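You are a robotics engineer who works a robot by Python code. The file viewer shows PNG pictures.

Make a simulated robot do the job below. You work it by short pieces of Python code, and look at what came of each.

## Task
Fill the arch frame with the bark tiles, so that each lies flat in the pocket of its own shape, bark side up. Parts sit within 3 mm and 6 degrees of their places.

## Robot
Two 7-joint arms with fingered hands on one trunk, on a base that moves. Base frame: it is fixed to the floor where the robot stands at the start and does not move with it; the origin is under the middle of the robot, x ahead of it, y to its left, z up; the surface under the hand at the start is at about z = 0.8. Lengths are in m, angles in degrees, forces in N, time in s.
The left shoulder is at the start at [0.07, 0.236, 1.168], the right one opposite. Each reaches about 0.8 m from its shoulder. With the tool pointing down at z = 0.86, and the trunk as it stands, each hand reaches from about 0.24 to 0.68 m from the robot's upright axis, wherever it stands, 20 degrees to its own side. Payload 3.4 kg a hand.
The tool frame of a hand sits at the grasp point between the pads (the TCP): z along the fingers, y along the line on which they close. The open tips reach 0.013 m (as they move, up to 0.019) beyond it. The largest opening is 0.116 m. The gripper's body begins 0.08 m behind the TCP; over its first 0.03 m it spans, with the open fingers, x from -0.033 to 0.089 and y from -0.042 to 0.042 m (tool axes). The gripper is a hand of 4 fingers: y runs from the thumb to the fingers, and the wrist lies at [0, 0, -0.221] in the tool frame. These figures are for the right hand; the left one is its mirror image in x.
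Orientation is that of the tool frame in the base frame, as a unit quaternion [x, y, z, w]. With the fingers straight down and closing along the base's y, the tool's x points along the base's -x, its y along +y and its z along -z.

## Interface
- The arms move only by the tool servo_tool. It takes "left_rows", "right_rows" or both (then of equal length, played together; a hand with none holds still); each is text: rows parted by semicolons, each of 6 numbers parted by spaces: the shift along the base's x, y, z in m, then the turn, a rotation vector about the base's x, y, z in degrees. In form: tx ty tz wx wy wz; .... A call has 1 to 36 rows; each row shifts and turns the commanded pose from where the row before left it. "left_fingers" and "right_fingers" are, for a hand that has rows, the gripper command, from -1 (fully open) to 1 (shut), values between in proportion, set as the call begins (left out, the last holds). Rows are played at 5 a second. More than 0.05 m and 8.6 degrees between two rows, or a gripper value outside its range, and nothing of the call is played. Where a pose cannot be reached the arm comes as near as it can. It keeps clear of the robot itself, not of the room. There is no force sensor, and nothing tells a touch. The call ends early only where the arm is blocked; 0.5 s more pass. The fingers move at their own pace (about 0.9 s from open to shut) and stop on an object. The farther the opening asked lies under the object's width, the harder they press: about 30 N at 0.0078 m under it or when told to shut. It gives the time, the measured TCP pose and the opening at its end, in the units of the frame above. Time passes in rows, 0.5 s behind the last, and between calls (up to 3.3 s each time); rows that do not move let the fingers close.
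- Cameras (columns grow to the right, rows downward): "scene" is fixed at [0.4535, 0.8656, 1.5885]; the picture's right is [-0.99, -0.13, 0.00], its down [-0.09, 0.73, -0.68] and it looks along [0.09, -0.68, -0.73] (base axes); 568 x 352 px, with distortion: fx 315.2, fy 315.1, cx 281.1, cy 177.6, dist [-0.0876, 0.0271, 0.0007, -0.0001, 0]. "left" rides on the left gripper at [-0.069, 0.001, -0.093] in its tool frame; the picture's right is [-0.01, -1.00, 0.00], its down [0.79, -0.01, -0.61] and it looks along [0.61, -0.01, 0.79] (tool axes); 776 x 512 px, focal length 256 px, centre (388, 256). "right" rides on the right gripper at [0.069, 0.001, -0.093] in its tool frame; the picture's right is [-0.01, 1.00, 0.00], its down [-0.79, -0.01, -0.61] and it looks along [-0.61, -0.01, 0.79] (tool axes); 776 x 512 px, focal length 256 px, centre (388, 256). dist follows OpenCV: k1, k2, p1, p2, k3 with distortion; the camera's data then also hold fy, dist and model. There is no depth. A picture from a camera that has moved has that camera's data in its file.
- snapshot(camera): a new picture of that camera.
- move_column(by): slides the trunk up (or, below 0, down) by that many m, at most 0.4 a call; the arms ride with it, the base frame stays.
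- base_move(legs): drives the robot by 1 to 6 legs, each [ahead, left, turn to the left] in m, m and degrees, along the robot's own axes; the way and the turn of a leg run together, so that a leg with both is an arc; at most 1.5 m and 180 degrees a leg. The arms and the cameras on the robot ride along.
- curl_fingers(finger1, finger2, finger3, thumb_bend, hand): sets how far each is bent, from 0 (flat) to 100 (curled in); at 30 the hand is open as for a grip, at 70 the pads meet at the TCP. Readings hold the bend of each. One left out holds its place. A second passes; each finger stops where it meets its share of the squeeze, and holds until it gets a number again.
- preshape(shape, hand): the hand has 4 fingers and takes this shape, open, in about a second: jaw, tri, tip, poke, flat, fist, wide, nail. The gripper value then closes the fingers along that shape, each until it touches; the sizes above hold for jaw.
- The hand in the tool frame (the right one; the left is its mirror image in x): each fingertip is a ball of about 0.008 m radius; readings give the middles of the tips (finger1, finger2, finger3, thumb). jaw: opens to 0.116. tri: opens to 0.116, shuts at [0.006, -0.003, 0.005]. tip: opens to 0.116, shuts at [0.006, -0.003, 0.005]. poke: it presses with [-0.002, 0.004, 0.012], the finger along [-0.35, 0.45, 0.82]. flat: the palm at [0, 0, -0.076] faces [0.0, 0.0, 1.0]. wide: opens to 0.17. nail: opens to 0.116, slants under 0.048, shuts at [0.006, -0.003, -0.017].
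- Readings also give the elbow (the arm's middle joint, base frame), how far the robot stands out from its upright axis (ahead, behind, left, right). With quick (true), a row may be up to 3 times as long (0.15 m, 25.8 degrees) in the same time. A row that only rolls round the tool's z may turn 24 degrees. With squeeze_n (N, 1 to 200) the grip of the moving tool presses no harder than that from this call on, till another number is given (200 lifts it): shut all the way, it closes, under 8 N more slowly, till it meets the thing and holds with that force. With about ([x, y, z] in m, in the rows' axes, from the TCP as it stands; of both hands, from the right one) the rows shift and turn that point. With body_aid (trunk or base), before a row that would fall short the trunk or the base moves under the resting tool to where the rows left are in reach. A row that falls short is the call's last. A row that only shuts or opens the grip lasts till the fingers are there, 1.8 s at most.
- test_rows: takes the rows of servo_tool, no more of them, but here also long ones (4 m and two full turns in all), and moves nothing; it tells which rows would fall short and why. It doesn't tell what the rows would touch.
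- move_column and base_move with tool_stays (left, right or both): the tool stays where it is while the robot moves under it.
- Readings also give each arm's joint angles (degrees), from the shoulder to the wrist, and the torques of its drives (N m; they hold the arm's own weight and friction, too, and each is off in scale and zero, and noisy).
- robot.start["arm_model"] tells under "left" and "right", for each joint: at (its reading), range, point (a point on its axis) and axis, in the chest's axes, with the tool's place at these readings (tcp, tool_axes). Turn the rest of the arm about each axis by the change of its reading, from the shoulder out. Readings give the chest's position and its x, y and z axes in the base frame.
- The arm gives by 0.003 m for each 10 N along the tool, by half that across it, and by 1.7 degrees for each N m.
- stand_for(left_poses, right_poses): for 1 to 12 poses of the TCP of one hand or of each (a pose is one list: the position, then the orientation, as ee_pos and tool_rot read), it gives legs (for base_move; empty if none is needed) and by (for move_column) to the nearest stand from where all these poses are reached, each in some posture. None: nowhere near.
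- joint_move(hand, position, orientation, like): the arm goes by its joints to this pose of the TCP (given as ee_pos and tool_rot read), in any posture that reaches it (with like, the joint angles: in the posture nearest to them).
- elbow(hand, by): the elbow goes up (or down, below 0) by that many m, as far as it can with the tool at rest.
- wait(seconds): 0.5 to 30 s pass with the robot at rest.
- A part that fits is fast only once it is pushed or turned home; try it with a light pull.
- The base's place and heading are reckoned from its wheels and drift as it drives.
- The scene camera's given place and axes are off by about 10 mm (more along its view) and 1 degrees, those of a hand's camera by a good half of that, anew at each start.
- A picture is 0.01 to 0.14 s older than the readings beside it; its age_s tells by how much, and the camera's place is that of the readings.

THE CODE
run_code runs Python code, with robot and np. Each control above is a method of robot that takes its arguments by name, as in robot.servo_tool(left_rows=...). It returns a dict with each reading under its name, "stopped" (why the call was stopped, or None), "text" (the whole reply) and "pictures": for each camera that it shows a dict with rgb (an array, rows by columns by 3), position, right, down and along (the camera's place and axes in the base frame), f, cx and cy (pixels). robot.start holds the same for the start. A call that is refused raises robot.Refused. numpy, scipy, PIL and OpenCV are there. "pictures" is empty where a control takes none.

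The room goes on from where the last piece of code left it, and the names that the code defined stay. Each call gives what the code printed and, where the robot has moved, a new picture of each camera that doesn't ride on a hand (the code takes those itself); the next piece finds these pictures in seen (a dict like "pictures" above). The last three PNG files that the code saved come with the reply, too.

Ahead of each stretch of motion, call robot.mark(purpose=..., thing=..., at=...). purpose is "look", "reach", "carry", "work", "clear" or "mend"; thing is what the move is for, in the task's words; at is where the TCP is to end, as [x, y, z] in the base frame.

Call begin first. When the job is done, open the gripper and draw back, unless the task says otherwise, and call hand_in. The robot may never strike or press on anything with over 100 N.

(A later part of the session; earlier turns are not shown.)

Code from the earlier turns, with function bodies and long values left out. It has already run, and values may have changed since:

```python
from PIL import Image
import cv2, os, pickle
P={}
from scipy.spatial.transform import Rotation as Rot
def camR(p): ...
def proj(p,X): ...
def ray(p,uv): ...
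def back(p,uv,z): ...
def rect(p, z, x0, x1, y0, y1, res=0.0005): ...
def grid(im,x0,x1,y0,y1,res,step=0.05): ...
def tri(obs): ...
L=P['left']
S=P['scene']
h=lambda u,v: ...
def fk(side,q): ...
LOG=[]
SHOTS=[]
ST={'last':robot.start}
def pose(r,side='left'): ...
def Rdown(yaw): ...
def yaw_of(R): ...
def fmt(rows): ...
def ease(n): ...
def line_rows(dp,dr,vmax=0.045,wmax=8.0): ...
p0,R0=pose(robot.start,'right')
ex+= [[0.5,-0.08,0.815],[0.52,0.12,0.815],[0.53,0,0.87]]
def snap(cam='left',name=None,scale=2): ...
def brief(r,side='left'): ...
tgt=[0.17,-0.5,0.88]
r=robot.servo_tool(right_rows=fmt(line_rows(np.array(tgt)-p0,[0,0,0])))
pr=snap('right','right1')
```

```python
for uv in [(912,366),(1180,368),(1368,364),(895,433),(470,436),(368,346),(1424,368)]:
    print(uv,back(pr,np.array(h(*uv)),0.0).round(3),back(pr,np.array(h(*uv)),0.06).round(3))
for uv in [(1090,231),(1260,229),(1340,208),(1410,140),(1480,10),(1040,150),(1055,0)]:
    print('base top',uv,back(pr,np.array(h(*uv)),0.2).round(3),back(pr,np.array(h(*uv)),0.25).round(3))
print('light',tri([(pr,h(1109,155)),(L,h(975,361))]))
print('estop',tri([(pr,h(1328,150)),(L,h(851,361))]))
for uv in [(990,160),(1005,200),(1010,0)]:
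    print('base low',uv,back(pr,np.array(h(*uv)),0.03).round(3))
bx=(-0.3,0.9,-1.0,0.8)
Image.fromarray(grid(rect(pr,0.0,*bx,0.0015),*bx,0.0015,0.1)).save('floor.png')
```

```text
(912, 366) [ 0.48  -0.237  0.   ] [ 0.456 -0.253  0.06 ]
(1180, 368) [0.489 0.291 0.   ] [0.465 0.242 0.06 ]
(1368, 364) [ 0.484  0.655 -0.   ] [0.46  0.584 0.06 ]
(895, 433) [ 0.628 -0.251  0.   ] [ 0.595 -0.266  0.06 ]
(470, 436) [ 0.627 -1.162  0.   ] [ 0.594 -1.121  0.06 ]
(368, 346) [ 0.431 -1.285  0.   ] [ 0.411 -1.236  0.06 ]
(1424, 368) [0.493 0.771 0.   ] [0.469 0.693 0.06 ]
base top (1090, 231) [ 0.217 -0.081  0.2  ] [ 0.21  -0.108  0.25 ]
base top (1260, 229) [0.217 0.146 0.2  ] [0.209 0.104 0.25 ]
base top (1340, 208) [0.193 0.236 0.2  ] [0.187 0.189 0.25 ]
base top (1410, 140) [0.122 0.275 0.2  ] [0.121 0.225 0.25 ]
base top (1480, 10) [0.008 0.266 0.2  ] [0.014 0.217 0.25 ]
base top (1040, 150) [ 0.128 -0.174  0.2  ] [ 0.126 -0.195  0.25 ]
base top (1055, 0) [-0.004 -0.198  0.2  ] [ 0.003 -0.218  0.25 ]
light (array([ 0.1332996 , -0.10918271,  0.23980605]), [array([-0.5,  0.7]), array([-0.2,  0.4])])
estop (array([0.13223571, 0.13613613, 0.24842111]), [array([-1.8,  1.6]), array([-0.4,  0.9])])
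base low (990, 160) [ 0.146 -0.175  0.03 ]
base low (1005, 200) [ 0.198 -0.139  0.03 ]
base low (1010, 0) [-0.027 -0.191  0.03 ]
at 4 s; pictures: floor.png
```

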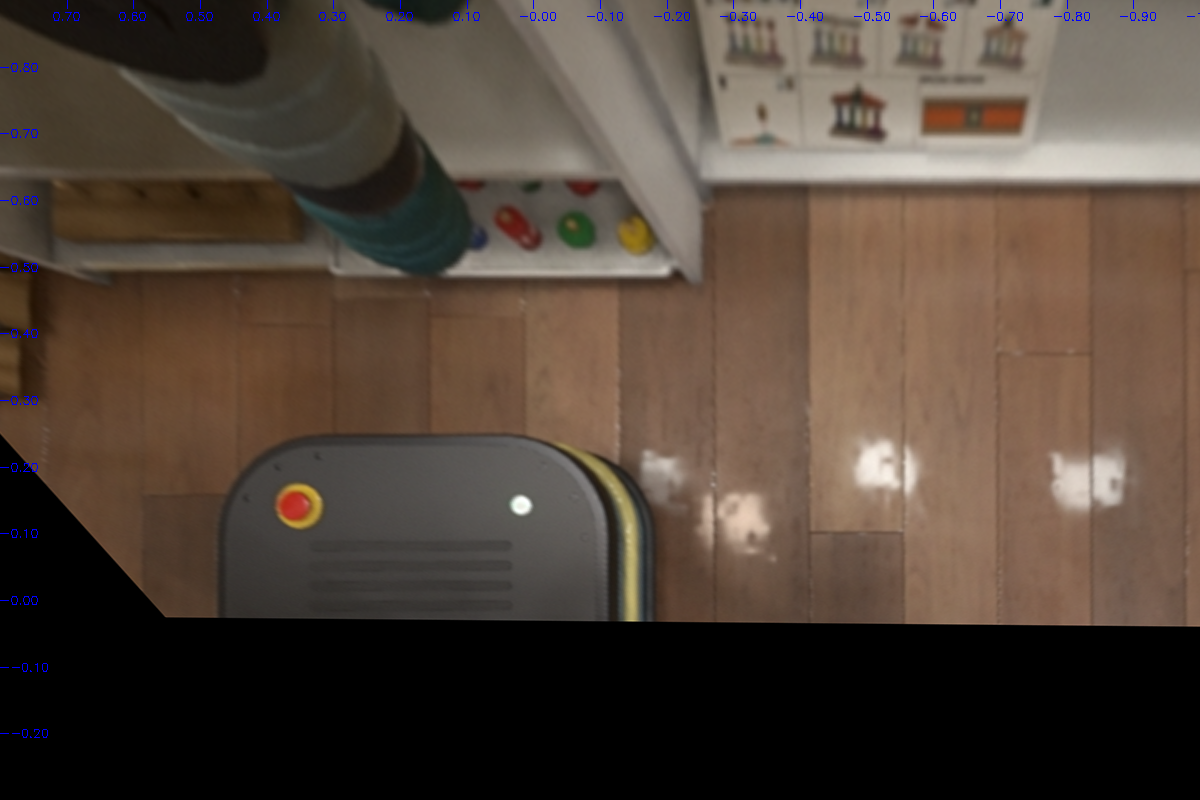

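```python
P['left']['tcp'],P['left']['R']=pose(robot.start); P['left']['tips']=np.array(robot.start['left_fingertips'])
robot.mark(purpose='reach',thing='bark tiles',at=[0.588,0.282,1.124])
r=robot.base_move(legs=[[0.15,0,0]]); ST['last']=r; brief(r)
pA=snap('left','left1')
bx=(0.42,0.72,0.05,0.66)
Image.fromarray(grid(rect(pA,0.828,*bx,0.0004),*bx,0.0004)).save('rA.png')
```

```text
t 6.1 stop None pos [0.5884 0.28   1.1247] yaw -0.0 ztool [-0.004  0.    -1.   ] w 0.1159 q [102.7, 59.2, -73.4, 101.2, 102.9, -115.4, 136.0] chest [0.151, -0.0014, 1.1663] base [0.1497, 0.0011, -0.1]
at 6 s; pictures: scene, left1.png, rA.png
```

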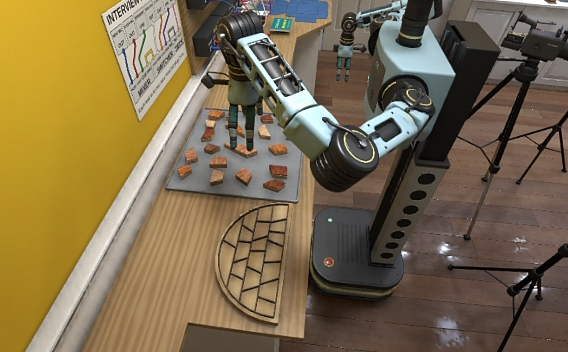

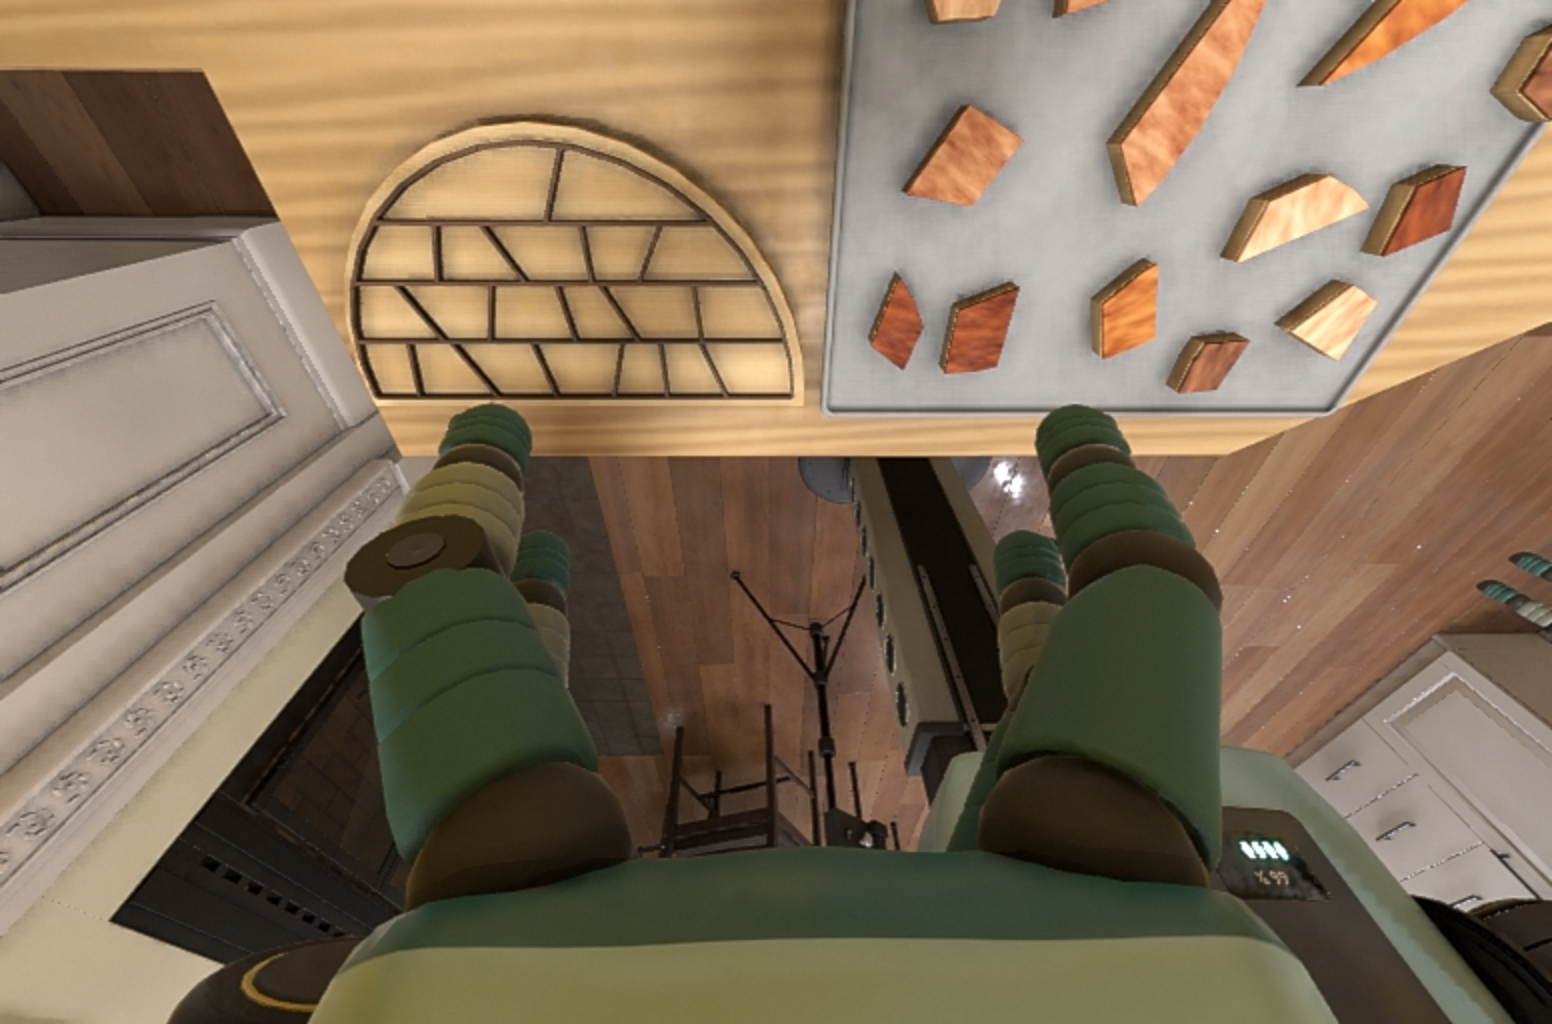

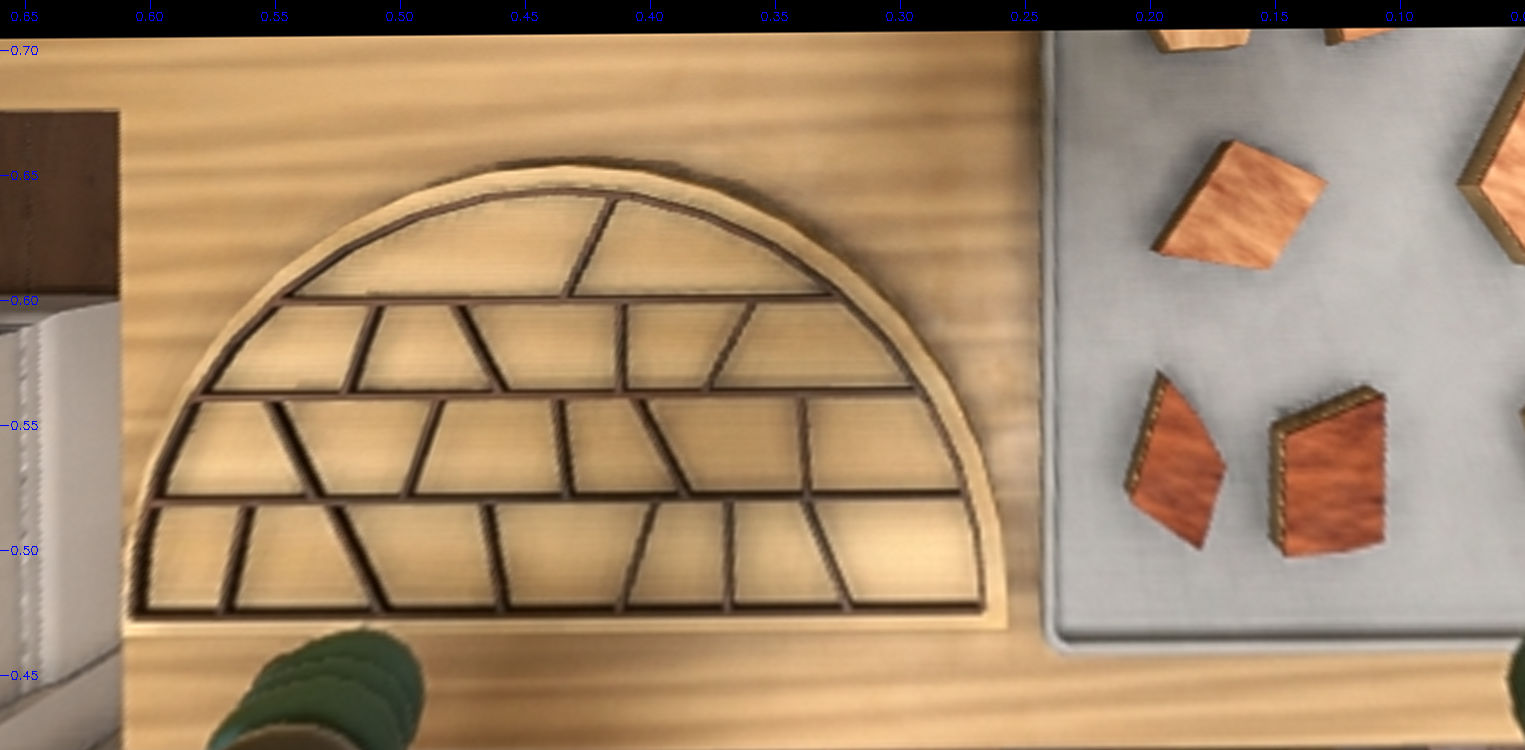

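```python
bx=(0.44,0.72,-0.24,0.24)
Image.fromarray(grid(rect(pA,0.82,*bx,0.0003),*bx,0.0003)).save('rA.png')
bx=(0.44,0.92,-0.24,0.24)
Image.fromarray(grid(rect(P['right'],0.82,*bx,0.0004),*bx,0.0004)).save('rR.png')
Image.fromarray(pA['rgb'][0:220,420:776]).resize((356*4,220*4),Image.BICUBIC).save('z.png')
```

```text
at 6 s; pictures: rA.png, rR.png, z.png
```

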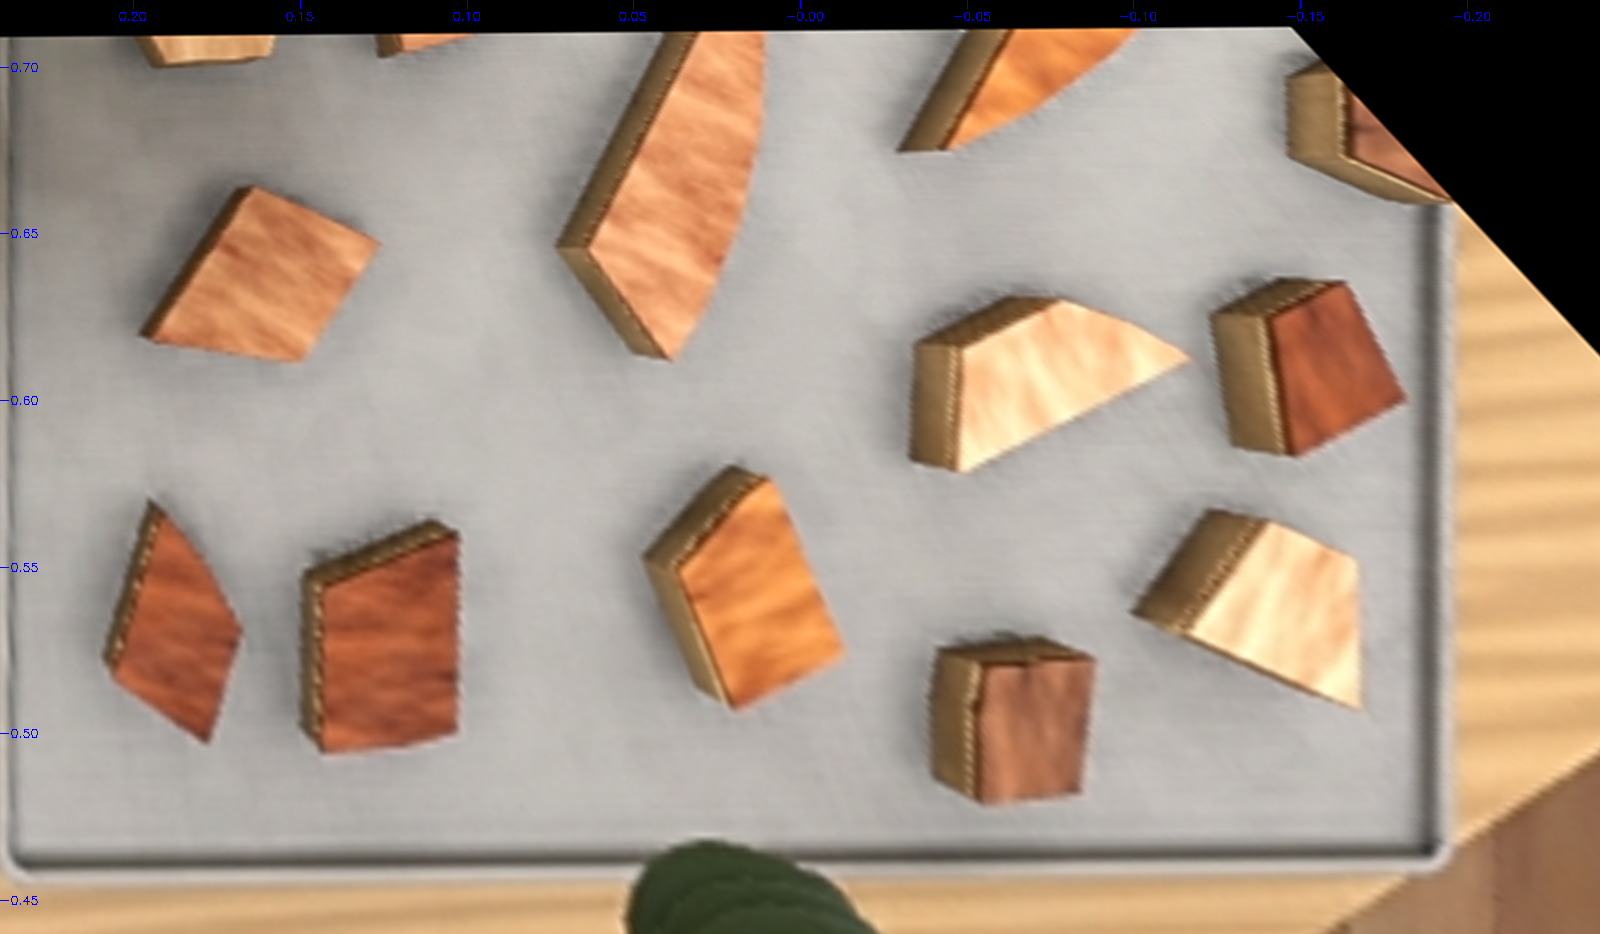

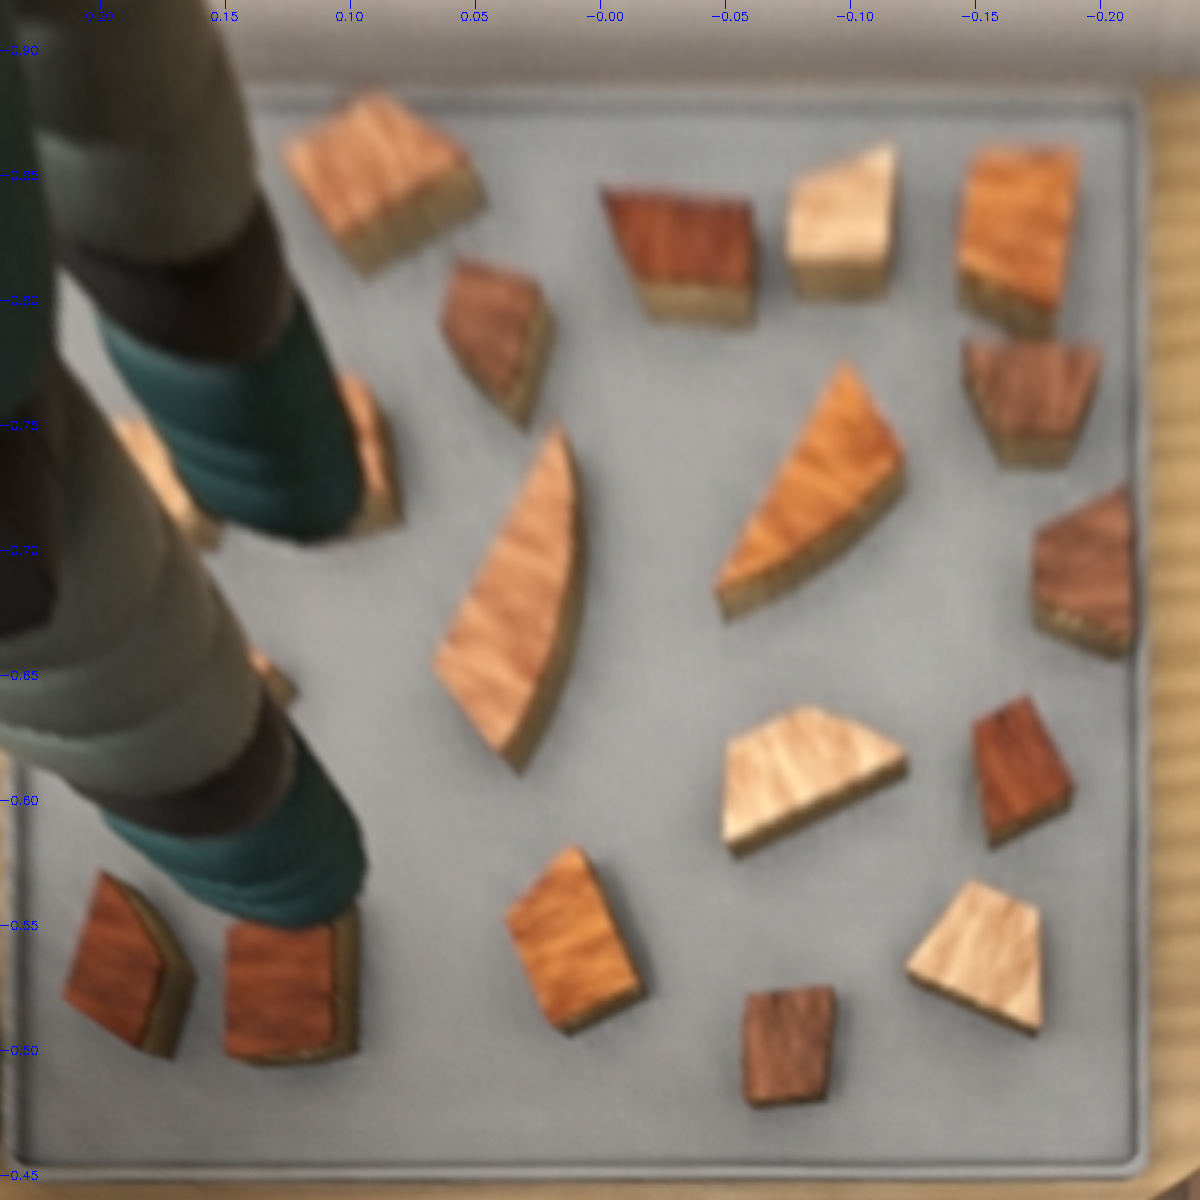

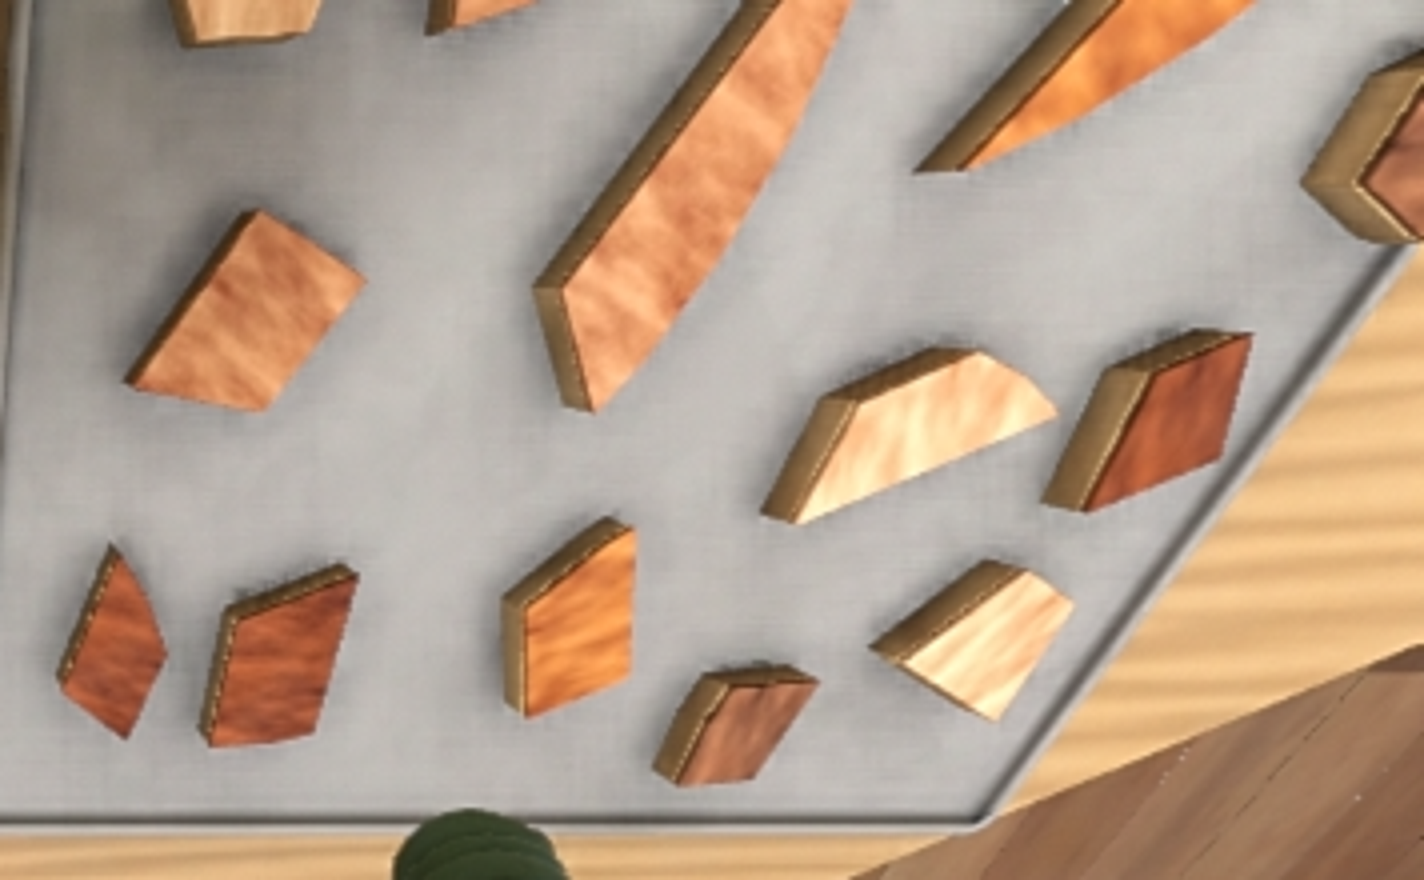

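```python
from scipy.optimize import linear_sum_assignment
def px2w(pts,x1,y1,res): pts=np.array(pts,float); return np.stack([x1-pts[:,1]*res,y1-pts[:,0]*res],-1)
# frame-local coords: a along the rows (to the right = -y), b up (= +x); origin at the middle of the bottom wall
o=px2w([(560,612)],0.72,0.66,0.0004)[0]; th0=np.arctan2(4,850)
def loc(pts):
    pts=np.array(pts,float); a=(pts[:,0]-560)*0.4; b=(612-pts[:,1])*0.4
    return np.stack([a*np.cos(th0)+b*np.sin(th0),-a*np.sin(th0)+b*np.cos(th0)],-1)
DIV=[[((248,503),(224,613)),((338,503),(383,613)),((490,501),(503,612)),((655,499),(621,611)),((727,499),(728,611)),((807,498),(849,610))],
[((272,399),(318,502)),((441,398),(406,501)),((559,397),(569,500)),((638,396),(688,499)),((802,394),(807,498))],
[((378,300),(348,398)),((456,300),(502,397)),((622,299),(621,396)),((754,298),(707,395))],
[((614,192),(568,299))]]
rowb0=[0,44.8,86.2,125.2,168.5]
div0=[]
for i,row in enumerate(DIV):
    rr=[]
    for t,b in row:
        T,B=loc([t,b]); s=(T[0]-B[0])/(T[1]-B[1]); rr.append([B[0]+s*(rowb0[i]-B[1]),s])
    div0.append(rr)
def clip(poly,n,d): # keep n.p<=d
    out=[]
    for i in range(len(poly)):
        p,q=poly[i],poly[(i+1)%len(poly)]; a,b=n@p-d,n@q-d
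        if a<=0: out.append(p)
        if a*b<0: out.append(p+(q-p)*a/(a-b))
    return np.array(out)
def pockets(rowb,div,Rad,off,N=24,offo=None):
    if offo is None: offo=off
    out={}
    ang=(np.arange(N)+0.5)*np.pi/N
    base=np.array([[-300,offo],[300,offo],[300,300],[-300,300]],float)
    for a in ang: base=clip(base,np.array([np.cos(a),np.sin(a)]),Rad*np.cos(np.pi/N/2)-offo)
    for i,row in enumerate(div):
        p=base
        if i>0: p=clip(p,np.array([0,-1.]),-(rowb[i]+off))
        if i<3: p=clip(p,np.array([0,1.]),rowb[i+1]-off)
        for j in range(len(row)+1):
            q=p
            for k,sg in ((j-1,-1),(j,1)):
                if 0<=k<len(row):
                    a0,s=row[k]; n=np.array([1,-s])/np.hypot(1,s)*sg
                    q=clip(q,n,n@np.array([a0,rowb[i]])-off)
            out[f'{i+1}{"abcdefg"[j]}']=q
    return out
def area_c(p):
    x,y=p.T; x2,y2=np.roll(x,-1),np.roll(y,-1); c=x*y2-x2*y; A=c.sum()/2
    return A,np.array([((x+x2)*c).sum(),((y+y2)*c).sum()])/(6*A)
PK=pockets(rowb0,div0,169,2.5)
TR={'T1':[(103,872),(165,965),(143,1046),(64,996)],'T3':[(574,845),(640,987),(560,1027),(507,915)],'T4':[(746,993),(835,988),(825,1098),(748,1105)],
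'T5':[(972,880),(1038,908),(1040,1030),(907,967)],'T6':[(728,742),(810,704),(862,722),(908,750),(724,848)],'T7':[(973,722),(1028,694),(1073,787),(990,835)],
'T8':[(1034,535),(1130,480),(1130,635),(1034,592)],'T9':[(963,342),(1101,344),(1072,433),(1005,433)],'T10':[(975,148),(1079,147),(1058,308),(959,262)],
'T11':[(793,184),(897,141),(888,262),(786,254)],'T12':[(600,184),(752,202),(752,285),(637,279)],'T13':[(848,358),(903,452),(810,538),(715,594)],
'T14':[(557,422),(565,520),(545,640),(505,755),(434,660)],'T15':[(458,260),(540,281),(512,400),(440,322)],'T16':[(378,90),(462,148),(340,236),(282,157)]}
TW={k:px2w(v,0.92,0.24,0.0004) for k,v in TR.items()}
TA={'T1':[(158,502),(243,632),(208,744),(114,676)],'T2':[(323,590),(460,531),(458,733),(400,747),(323,754)],'T3':[(769,478),(845,655),(738,710),(680,571)],
'T4':[(986,664),(1096,658),(1082,793),(983,804)],'T5':[(1271,521),(1357,560),(1362,711),(1192,633)],'T6':[(964,347),(1062,299),(1135,322),(1190,358),(959,473)],
'T7':[(1272,320),(1346,282),(1406,399),(1298,456)],'T20':[(253,185),(381,243),(302,362),(150,340)]}
for k,v in TA.items(): TW[k]=px2w(v,0.72,0.24,0.0003)
def support(p,n=360):
    a=np.arange(n)*2*np.pi/n; c=area_c(p)[1]; return ((p-c)@np.array([np.cos(a),np.sin(a)])).max(0)
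def l2w(p): return np.stack([p[:,1],-p[:,0]],-1)  # local (a,b) -> world axes (x,y)
def match(tp,pp):
    s=support(tp);t=support(l2w(pp)); e=[np.std(s-np.roll(t,k)) for k in range(360)]; k=int(np.argmin(e))
    return e[k],k,np.mean(s-t)
for k in sorted(TW,key=lambda s:int(s[1:])):
    res=sorted([(np.hypot(m[0],m[2]*0.7),n,m) for n in PK for m in [match(TW[k]*1000,PK[n])]])
    print(k,area_c(TW[k])[1].round(3),[(n,round(m[0],2),m[1],round(m[2],1)) for _,n,m in res[:3]])
bx=(0.62,0.95,0.0,0.24)
Image.fromarray(grid(rect(S,0.82,*bx,0.0004),*bx,0.0004)).save('rS.png')
```

```text
T1 [0.53  0.187] [('3a', np.float64(0.91), 255, np.float64(-0.1)), ('2e', np.float64(4.27), 304, np.float64(-1.4)), ('3c', np.float64(4.46), 301, np.float64(-0.8))]
T2 [0.524 0.122] [('1g', np.float64(0.77), 270, np.float64(0.9)), ('1c', np.float64(1.08), 271, np.float64(2.2)), ('2e', np.float64(1.13), 269, np.float64(2.6))]
T3 [0.539 0.012] [('2f', np.float64(0.38), 113, np.float64(-0.1)), ('2e', np.float64(0.46), 293, np.float64(-0.3)), ('3c', np.float64(0.83), 292, np.float64(0.4))]
T4 [ 0.501 -0.071] [('1a', np.float64(0.61), 6, np.float64(0.2)), ('1e', np.float64(1.29), 185, np.float64(0.4)), ('2d', np.float64(2.53), 270, np.float64(-0.0))]
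T5 [ 0.536 -0.148] [('1b', np.float64(0.91), 336, np.float64(-0.2)), ('2b', np.float64(1.98), 156, np.float64(0.0)), ('3b', np.float64(1.42), 336, np.float64(2.5))]
T6 [ 0.608 -0.075] [('3e', np.float64(0.7), 26, np.float64(-0.2)), ('2b', np.float64(3.82), 207, np.float64(3.2)), ('3c', np.float64(4.18), 210, np.float64(2.5))]
T7 [ 0.61 -0.16] [('1e', np.float64(0.16), 28, np.float64(-0.1)), ('1a', np.float64(1.1), 208, np.float64(-0.3)), ('3d', np.float64(2.33), 215, np.float64(-0.9))]
T8 [ 0.696 -0.196] [('2b', np.float64(1.1), 270, np.float64(0.0)), ('2a', np.float64(0.96), 91, np.float64(0.9)), ('1b', np.float64(2.0), 90, np.float64(-0.2))]
T9 [ 0.767 -0.174] [('3b', np.float64(0.28), 179, np.float64(0.7)), ('2a', np.float64(0.98), 180, np.float64(-1.0)), ('2b', np.float64(0.86), 359, np.float64(-1.8))]
T10 [ 0.833 -0.168] [('1d', np.float64(0.58), 262, np.float64(1.9)), ('2c', np.float64(0.63), 83, np.float64(3.1)), ('2b', np.float64(2.23), 262, np.float64(4.0))]
T11 [ 0.836 -0.098] [('1f', np.float64(1.27), 88, np.float64(1.6)), ('2d', np.float64(0.85), 85, np.float64(2.7)), ('1b', np.float64(2.5), 87, np.float64(-1.5))]
T12 [ 0.826 -0.033] [('2e', np.float64(0.88), 355, np.float64(0.3)), ('2f', np.float64(1.22), 176, np.float64(0.5)), ('3c', np.float64(1.07), 354, np.float64(1.0))]
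T13 [ 0.73  -0.088] [('4b', np.float64(1.96), 241, np.float64(2.5)), ('4a', np.float64(5.28), 40, np.float64(-5.9)), ('3e', np.float64(7.27), 242, np.float64(8.7))]
T14 [0.678 0.036] [('4a', np.float64(1.87), 244, np.float64(1.2)), ('4b', np.float64(6.73), 85, np.float64(9.6)), ('3e', np.float64(11.37), 84, np.float64(15.8))]
T15 [0.793 0.043] [('3d', np.float64(1.16), 255, np.float64(0.4)), ('2d', np.float64(2.9), 321, np.float64(0.9)), ('1e', np.float64(3.04), 66, np.float64(1.3))]
T16 [0.856 0.093] [('2f', np.float64(0.51), 35, np.float64(1.4)), ('1g', np.float64(1.12), 216, np.float64(-0.4)), ('2e', np.float64(0.91), 215, np.float64(1.2))]
T20 [0.636 0.159] [('1c', np.float64(0.91), 57, np.float64(0.8)), ('1g', np.float64(1.16), 56, np.float64(-0.5)), ('2e', np.float64(1.51), 55, np.float64(1.2))]
at 6 s; pictures: rS.png
```

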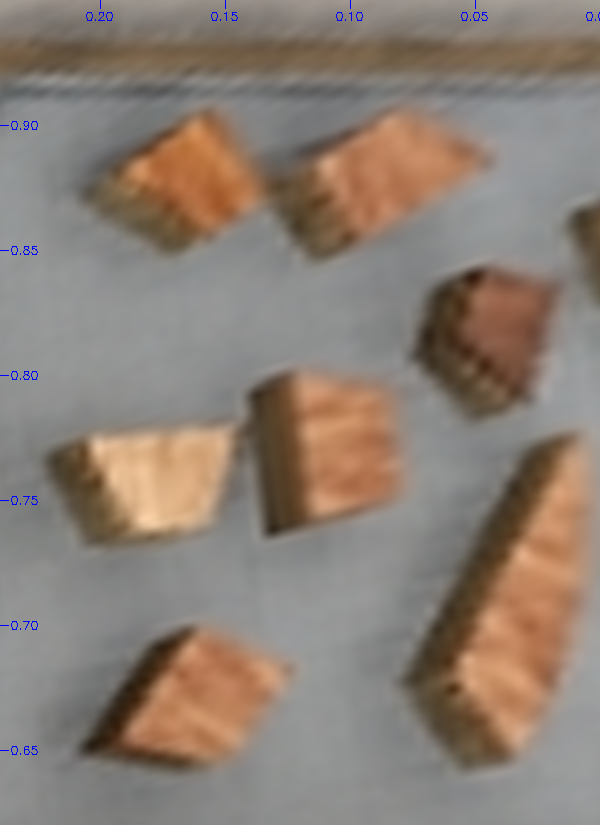

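```python
robot.mark(purpose='reach',thing='bark tile',at=[0.53,0.187,0.82])
r=robot.preshape(shape='tip',hand='left'); ST['last']=r; brief(r)
print(r['left_fingertips'],r['left_bend'])
pA2=snap('left','left2')
```

```text
t 7.0 stop None pos [0.5855 0.281  1.1246] yaw -0.0 ztool [-0.004  0.    -1.   ] w 0.1159 q [102.7, 59.2, -73.4, 101.2, 102.9, -115.4, 136.0] chest [0.1492, -0.0013, 1.1663] base [0.1497, 0.0011, -0.1]
[[-0.0194, 0.066, 0.0048], [0.0183, 0.0657, 0.005], [0.0184, -0.066, 0.0047], [-0.0197, -0.0659, 0.0053]] [30.0, 30.0, 30.0, 30.0]
at 7 s; pictures: scene, left2.png
```

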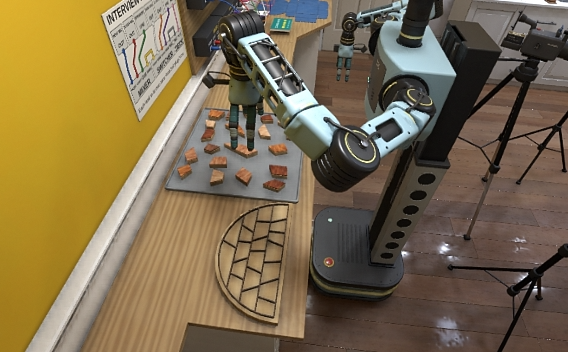

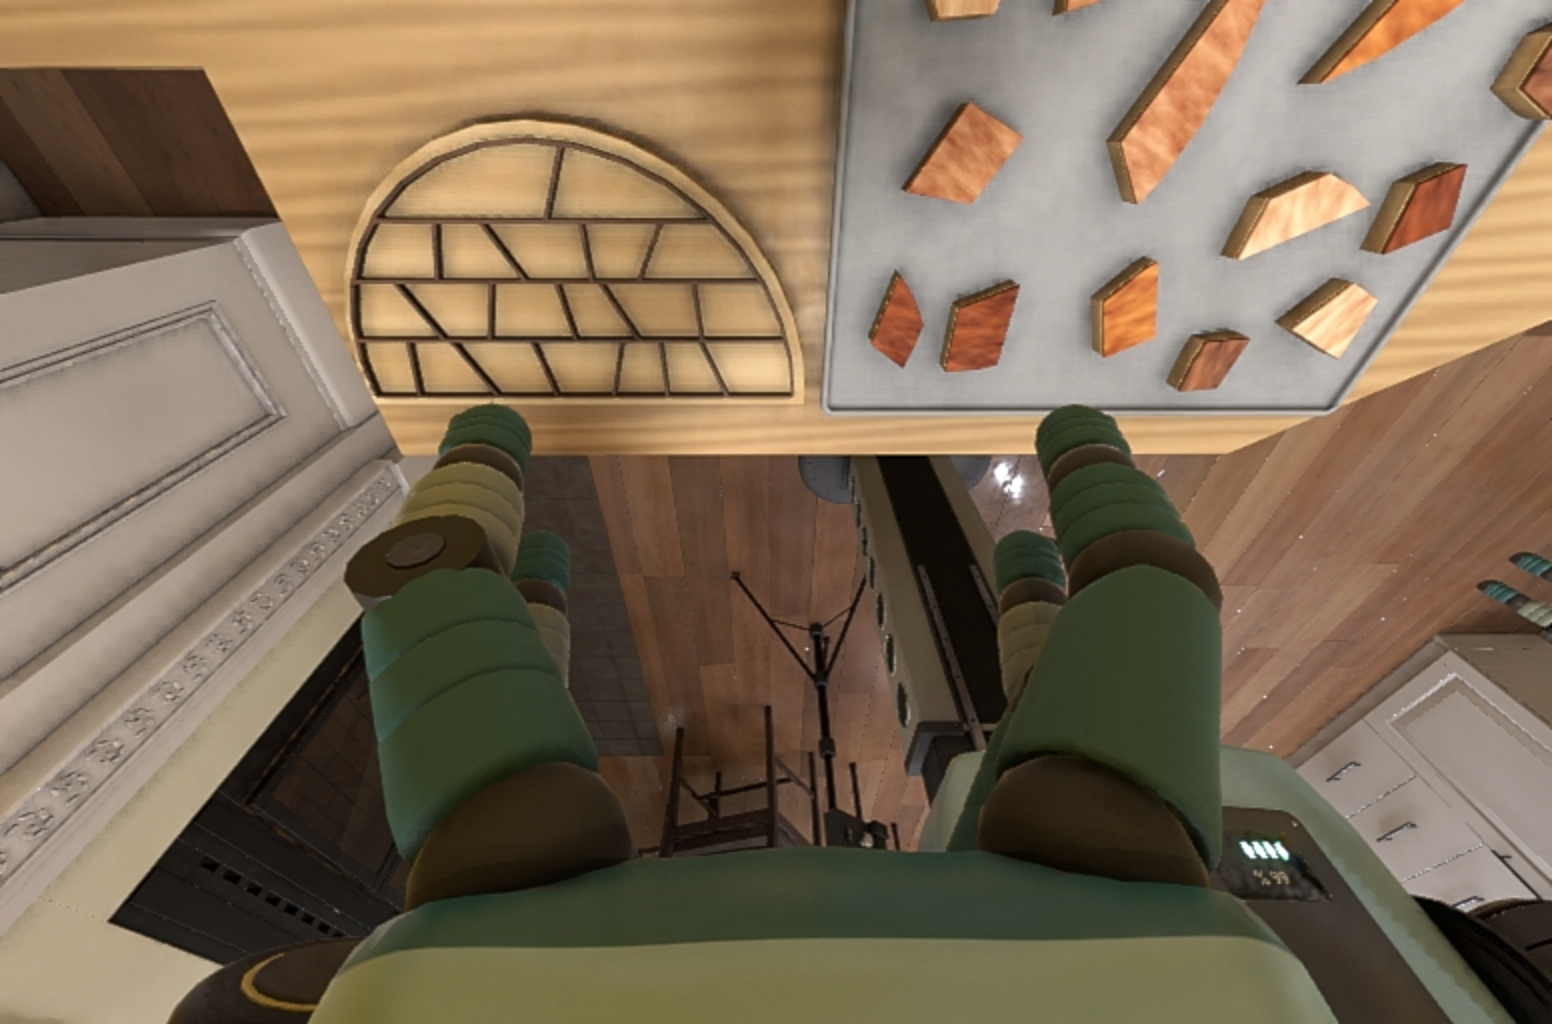

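```python
CMD={'p':np.array([0.5855,0.281,1.1246]),'yaw':0.0}
def go_rows(rows,fingers=None,**kw):
    a=dict(left_rows=fmt(rows),**kw)
    if fingers is not None: a['left_fingers']=float(fingers)
    r=robot.servo_tool(**a); ST['last']=r
    s=np.sum(rows,0); CMD['p']=CMD['p']+s[:3]; CMD['yaw']+=s[5]
    LOG.append((CMD['p'].copy(),CMD['yaw'],r)); brief(r)
    if r['stopped']: print(r['text'])
    return r
rows=line_rows(np.array([0.56,0.245,1.0])-CMD['p'],[0,0,-95])
rows2=line_rows(np.array([0.53,0.187,0.87])-[0.56,0.245,1.0],[0,0,-100])
t=robot.test_rows(left_rows=fmt(rows+rows2)); print(t['text'],t.keys())
if t['text'].startswith('every row'):
    robot.mark(purpose='reach',thing='bark tile',at=[0.53,0.187,0.82])
    r=go_rows(rows); print(r['left_elbow'])
    pB=snap('left','left3')
```

```text
every row is in reach
left fingertips at the last pose, as now bent (base frame): [[0.494, 0.128, 0.865], [0.531, 0.118, 0.865], [0.565, 0.246, 0.866], [0.529, 0.255, 0.865]] dict_keys(['stopped', 'text', 'every row is in reach', 'left fingertips at the last pose, as now bent (base frame)', 'pictures'])
t 10.9 stop None pos [0.559  0.2435 1.0001] yaw -95.1 ztool [-0.005  0.006 -1.   ] w 0.1159 q [93.4, 64.7, -83.7, 118.5, 95.9, -97.9, 49.2] chest [0.1488, -0.0005, 1.1668] base [0.1497, 0.0011, -0.1]
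[0.3612, 0.4712, 1.1782]
at 11 s; pictures: scene, left3.png
```

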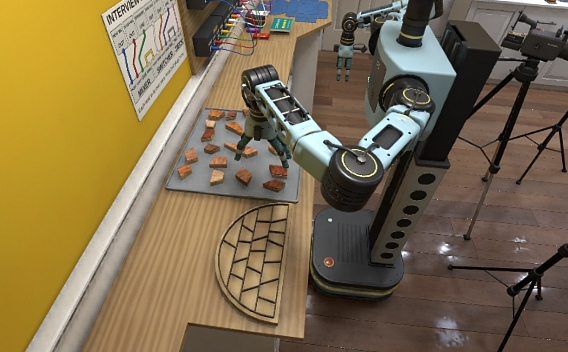

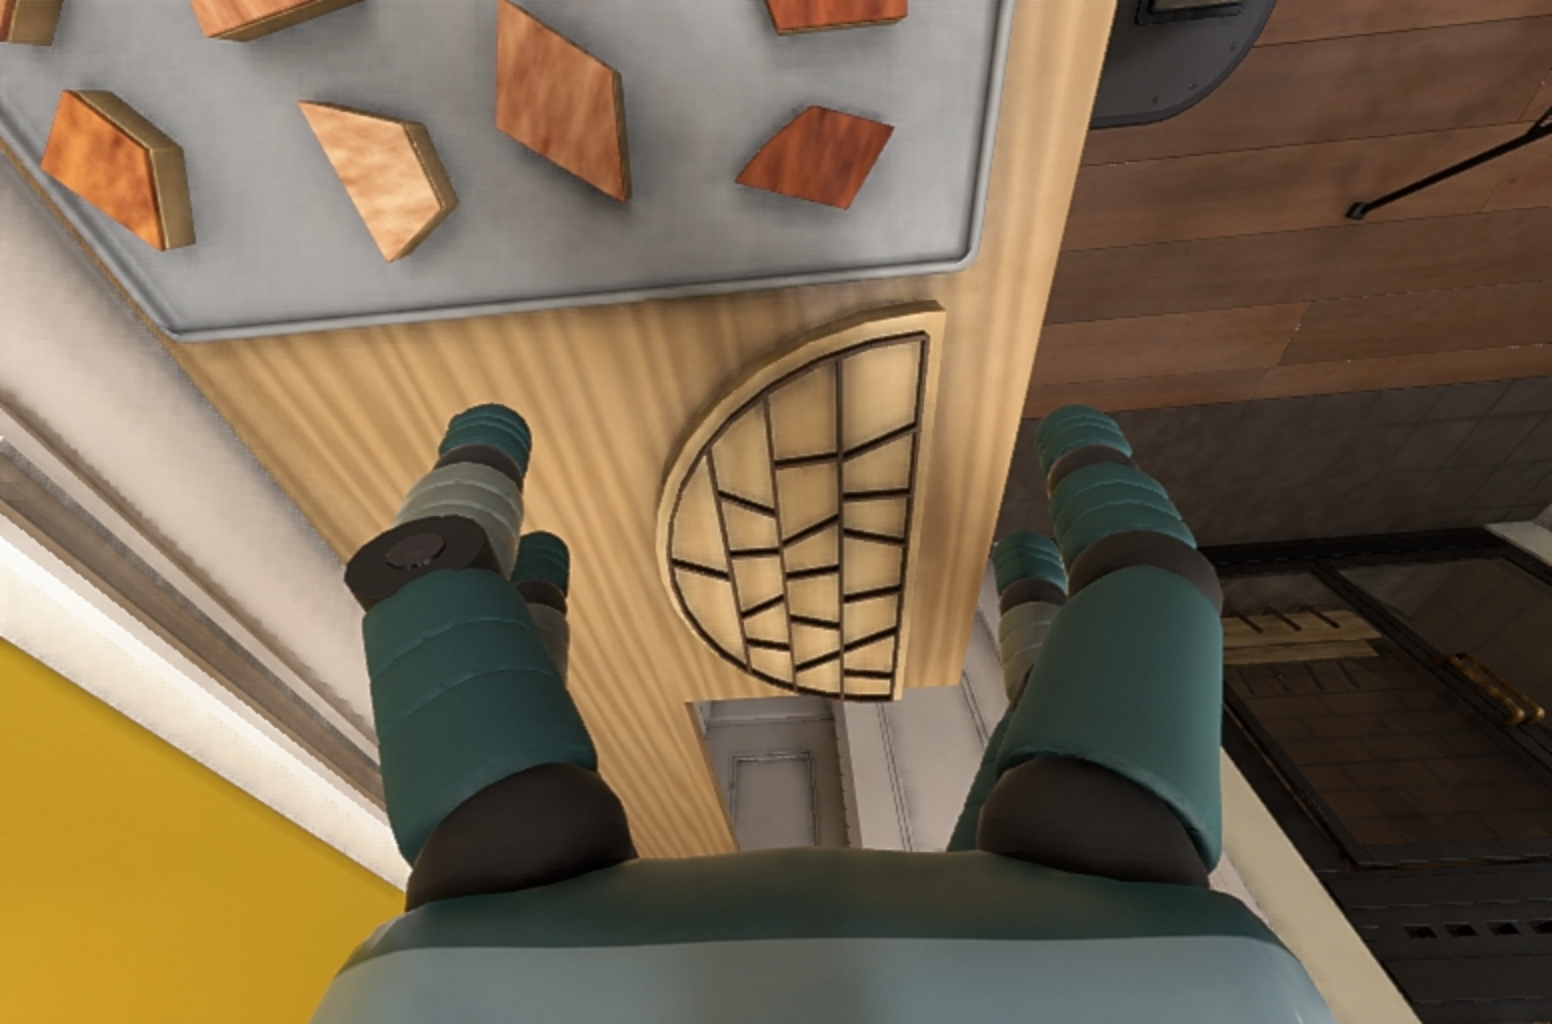

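```python
rows=line_rows(np.array([0.53,0.187,0.875])-CMD['p'],[0,0,-100])
r=go_rows(rows,fingers=0.0); print(r['left_elbow'],r['left_fingertips'],r['left_bend'])
pC=snap('left','left4')
```

```text
t 14.6 stop None pos [0.5293 0.1857 0.8759] yaw 165.05 ztool [ 0.001  0.004 -1.   ] w 0.0574 q [82.7, 57.8, -95.1, 124.2, 80.3, -83.1, -37.7] chest [0.1497, -0.001, 1.1652] base [0.1497, 0.0012, -0.1]
[0.3855, 0.4527, 1.1401] [[-0.0192, 0.0363, 0.0049], [0.0192, 0.0366, 0.0046], [0.0192, -0.0363, 0.0051], [-0.0192, -0.0368, 0.0046]] [50.0, 50.0, 50.0, 50.0]
at 15 s; pictures: scene, left4.png
```

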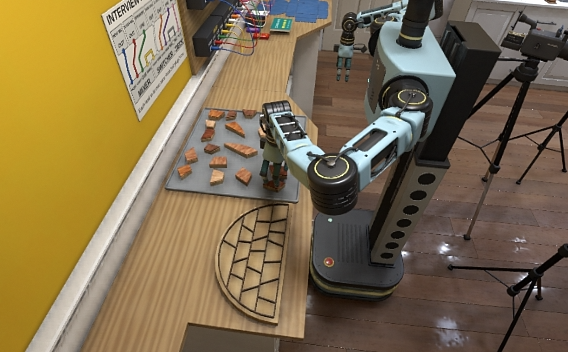

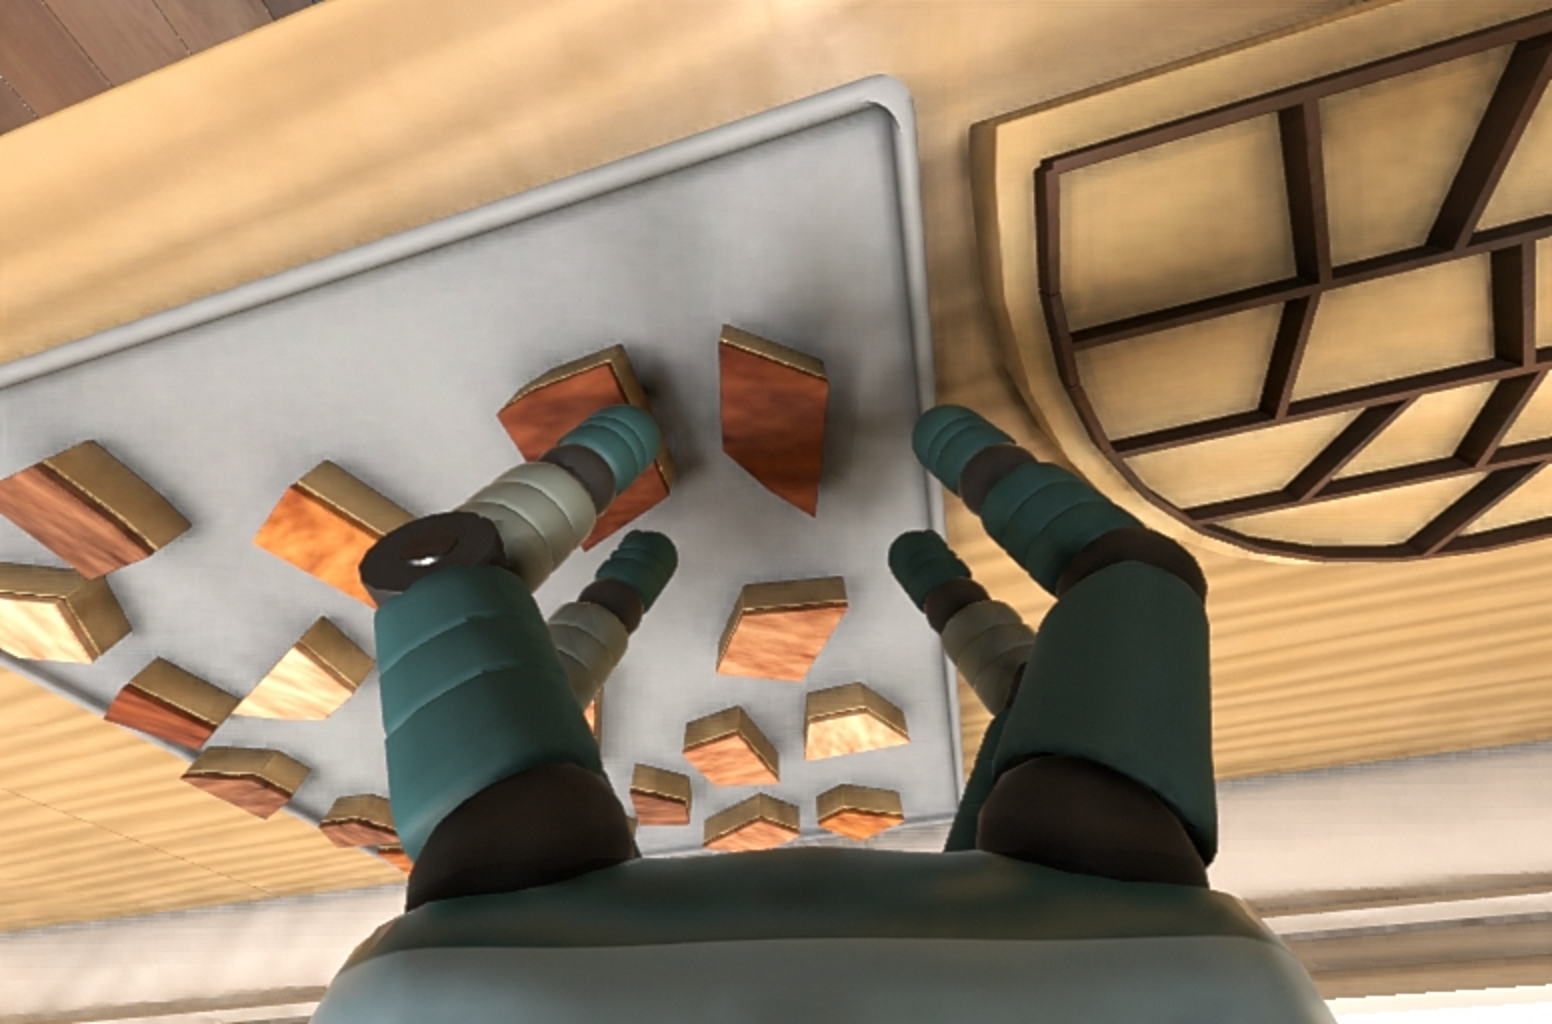

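```python
def zoom(p,u0,v0,u1,v1,s,name=None,lines=None,pts=None):
    im=cv2.resize(p['rgb'][v0:v1,u0:u1],None,fx=s,fy=s,interpolation=cv2.INTER_CUBIC)
    T=lambda q:((np.array(q)-[u0,v0]+.5)*s-.5)
    for poly,col in (lines or []):
        cv2.polylines(im,[np.round(T(poly)*16).astype(np.int32)],True,col,1,cv2.LINE_AA,4)
    for q,col in (pts or []):
        for a in np.atleast_2d(T(q)):
            if np.all(np.abs(a)<1e4): cv2.circle(im,tuple(np.round(a*16).astype(int)),24,col,-1,cv2.LINE_AA,4)
    if name: Image.fromarray(im).save(name+'.png')
    return im
zoom(pC,230,150,490,360,6,'z1'); zoom(pC,470,0,776,290,4,'z2')
for p in [P['left'],pA,pA2,pB,pC]:
    Rm=p['R'].as_matrix(); print(((p['position']-p['tcp'])@Rm).round(4),(camR(p)@Rm).round(4).tolist())
```

```text
[-0.0673  0.0009 -0.093 ] [[-0.0089, -1.0, 0.0008], [0.7946, -0.0076, -0.607], [0.6071, -0.0049, 0.7946]]
[-0.0676  0.0007 -0.0929] [[-0.008, -1.0, 0.0006], [0.7947, -0.0067, -0.6069], [0.6069, -0.0044, 0.7947]]
[-0.0688  0.0006 -0.0927] [[-0.0096, -1.0, -0.0], [0.7954, -0.0077, -0.6059], [0.6059, -0.0058, 0.7955]]
[-0.0692  0.0002 -0.0919] [[-0.0093, -0.9999, 0.0013], [0.7959, -0.0082, -0.6054], [0.6053, -0.0046, 0.7959]]
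[-0.0686  0.0004 -0.0937] [[-0.0087, -0.9999, -0.001], [0.7963, -0.0063, -0.6048], [0.6049, -0.0061, 0.7964]]
at 15 s; pictures: z1.png, z2.png
```

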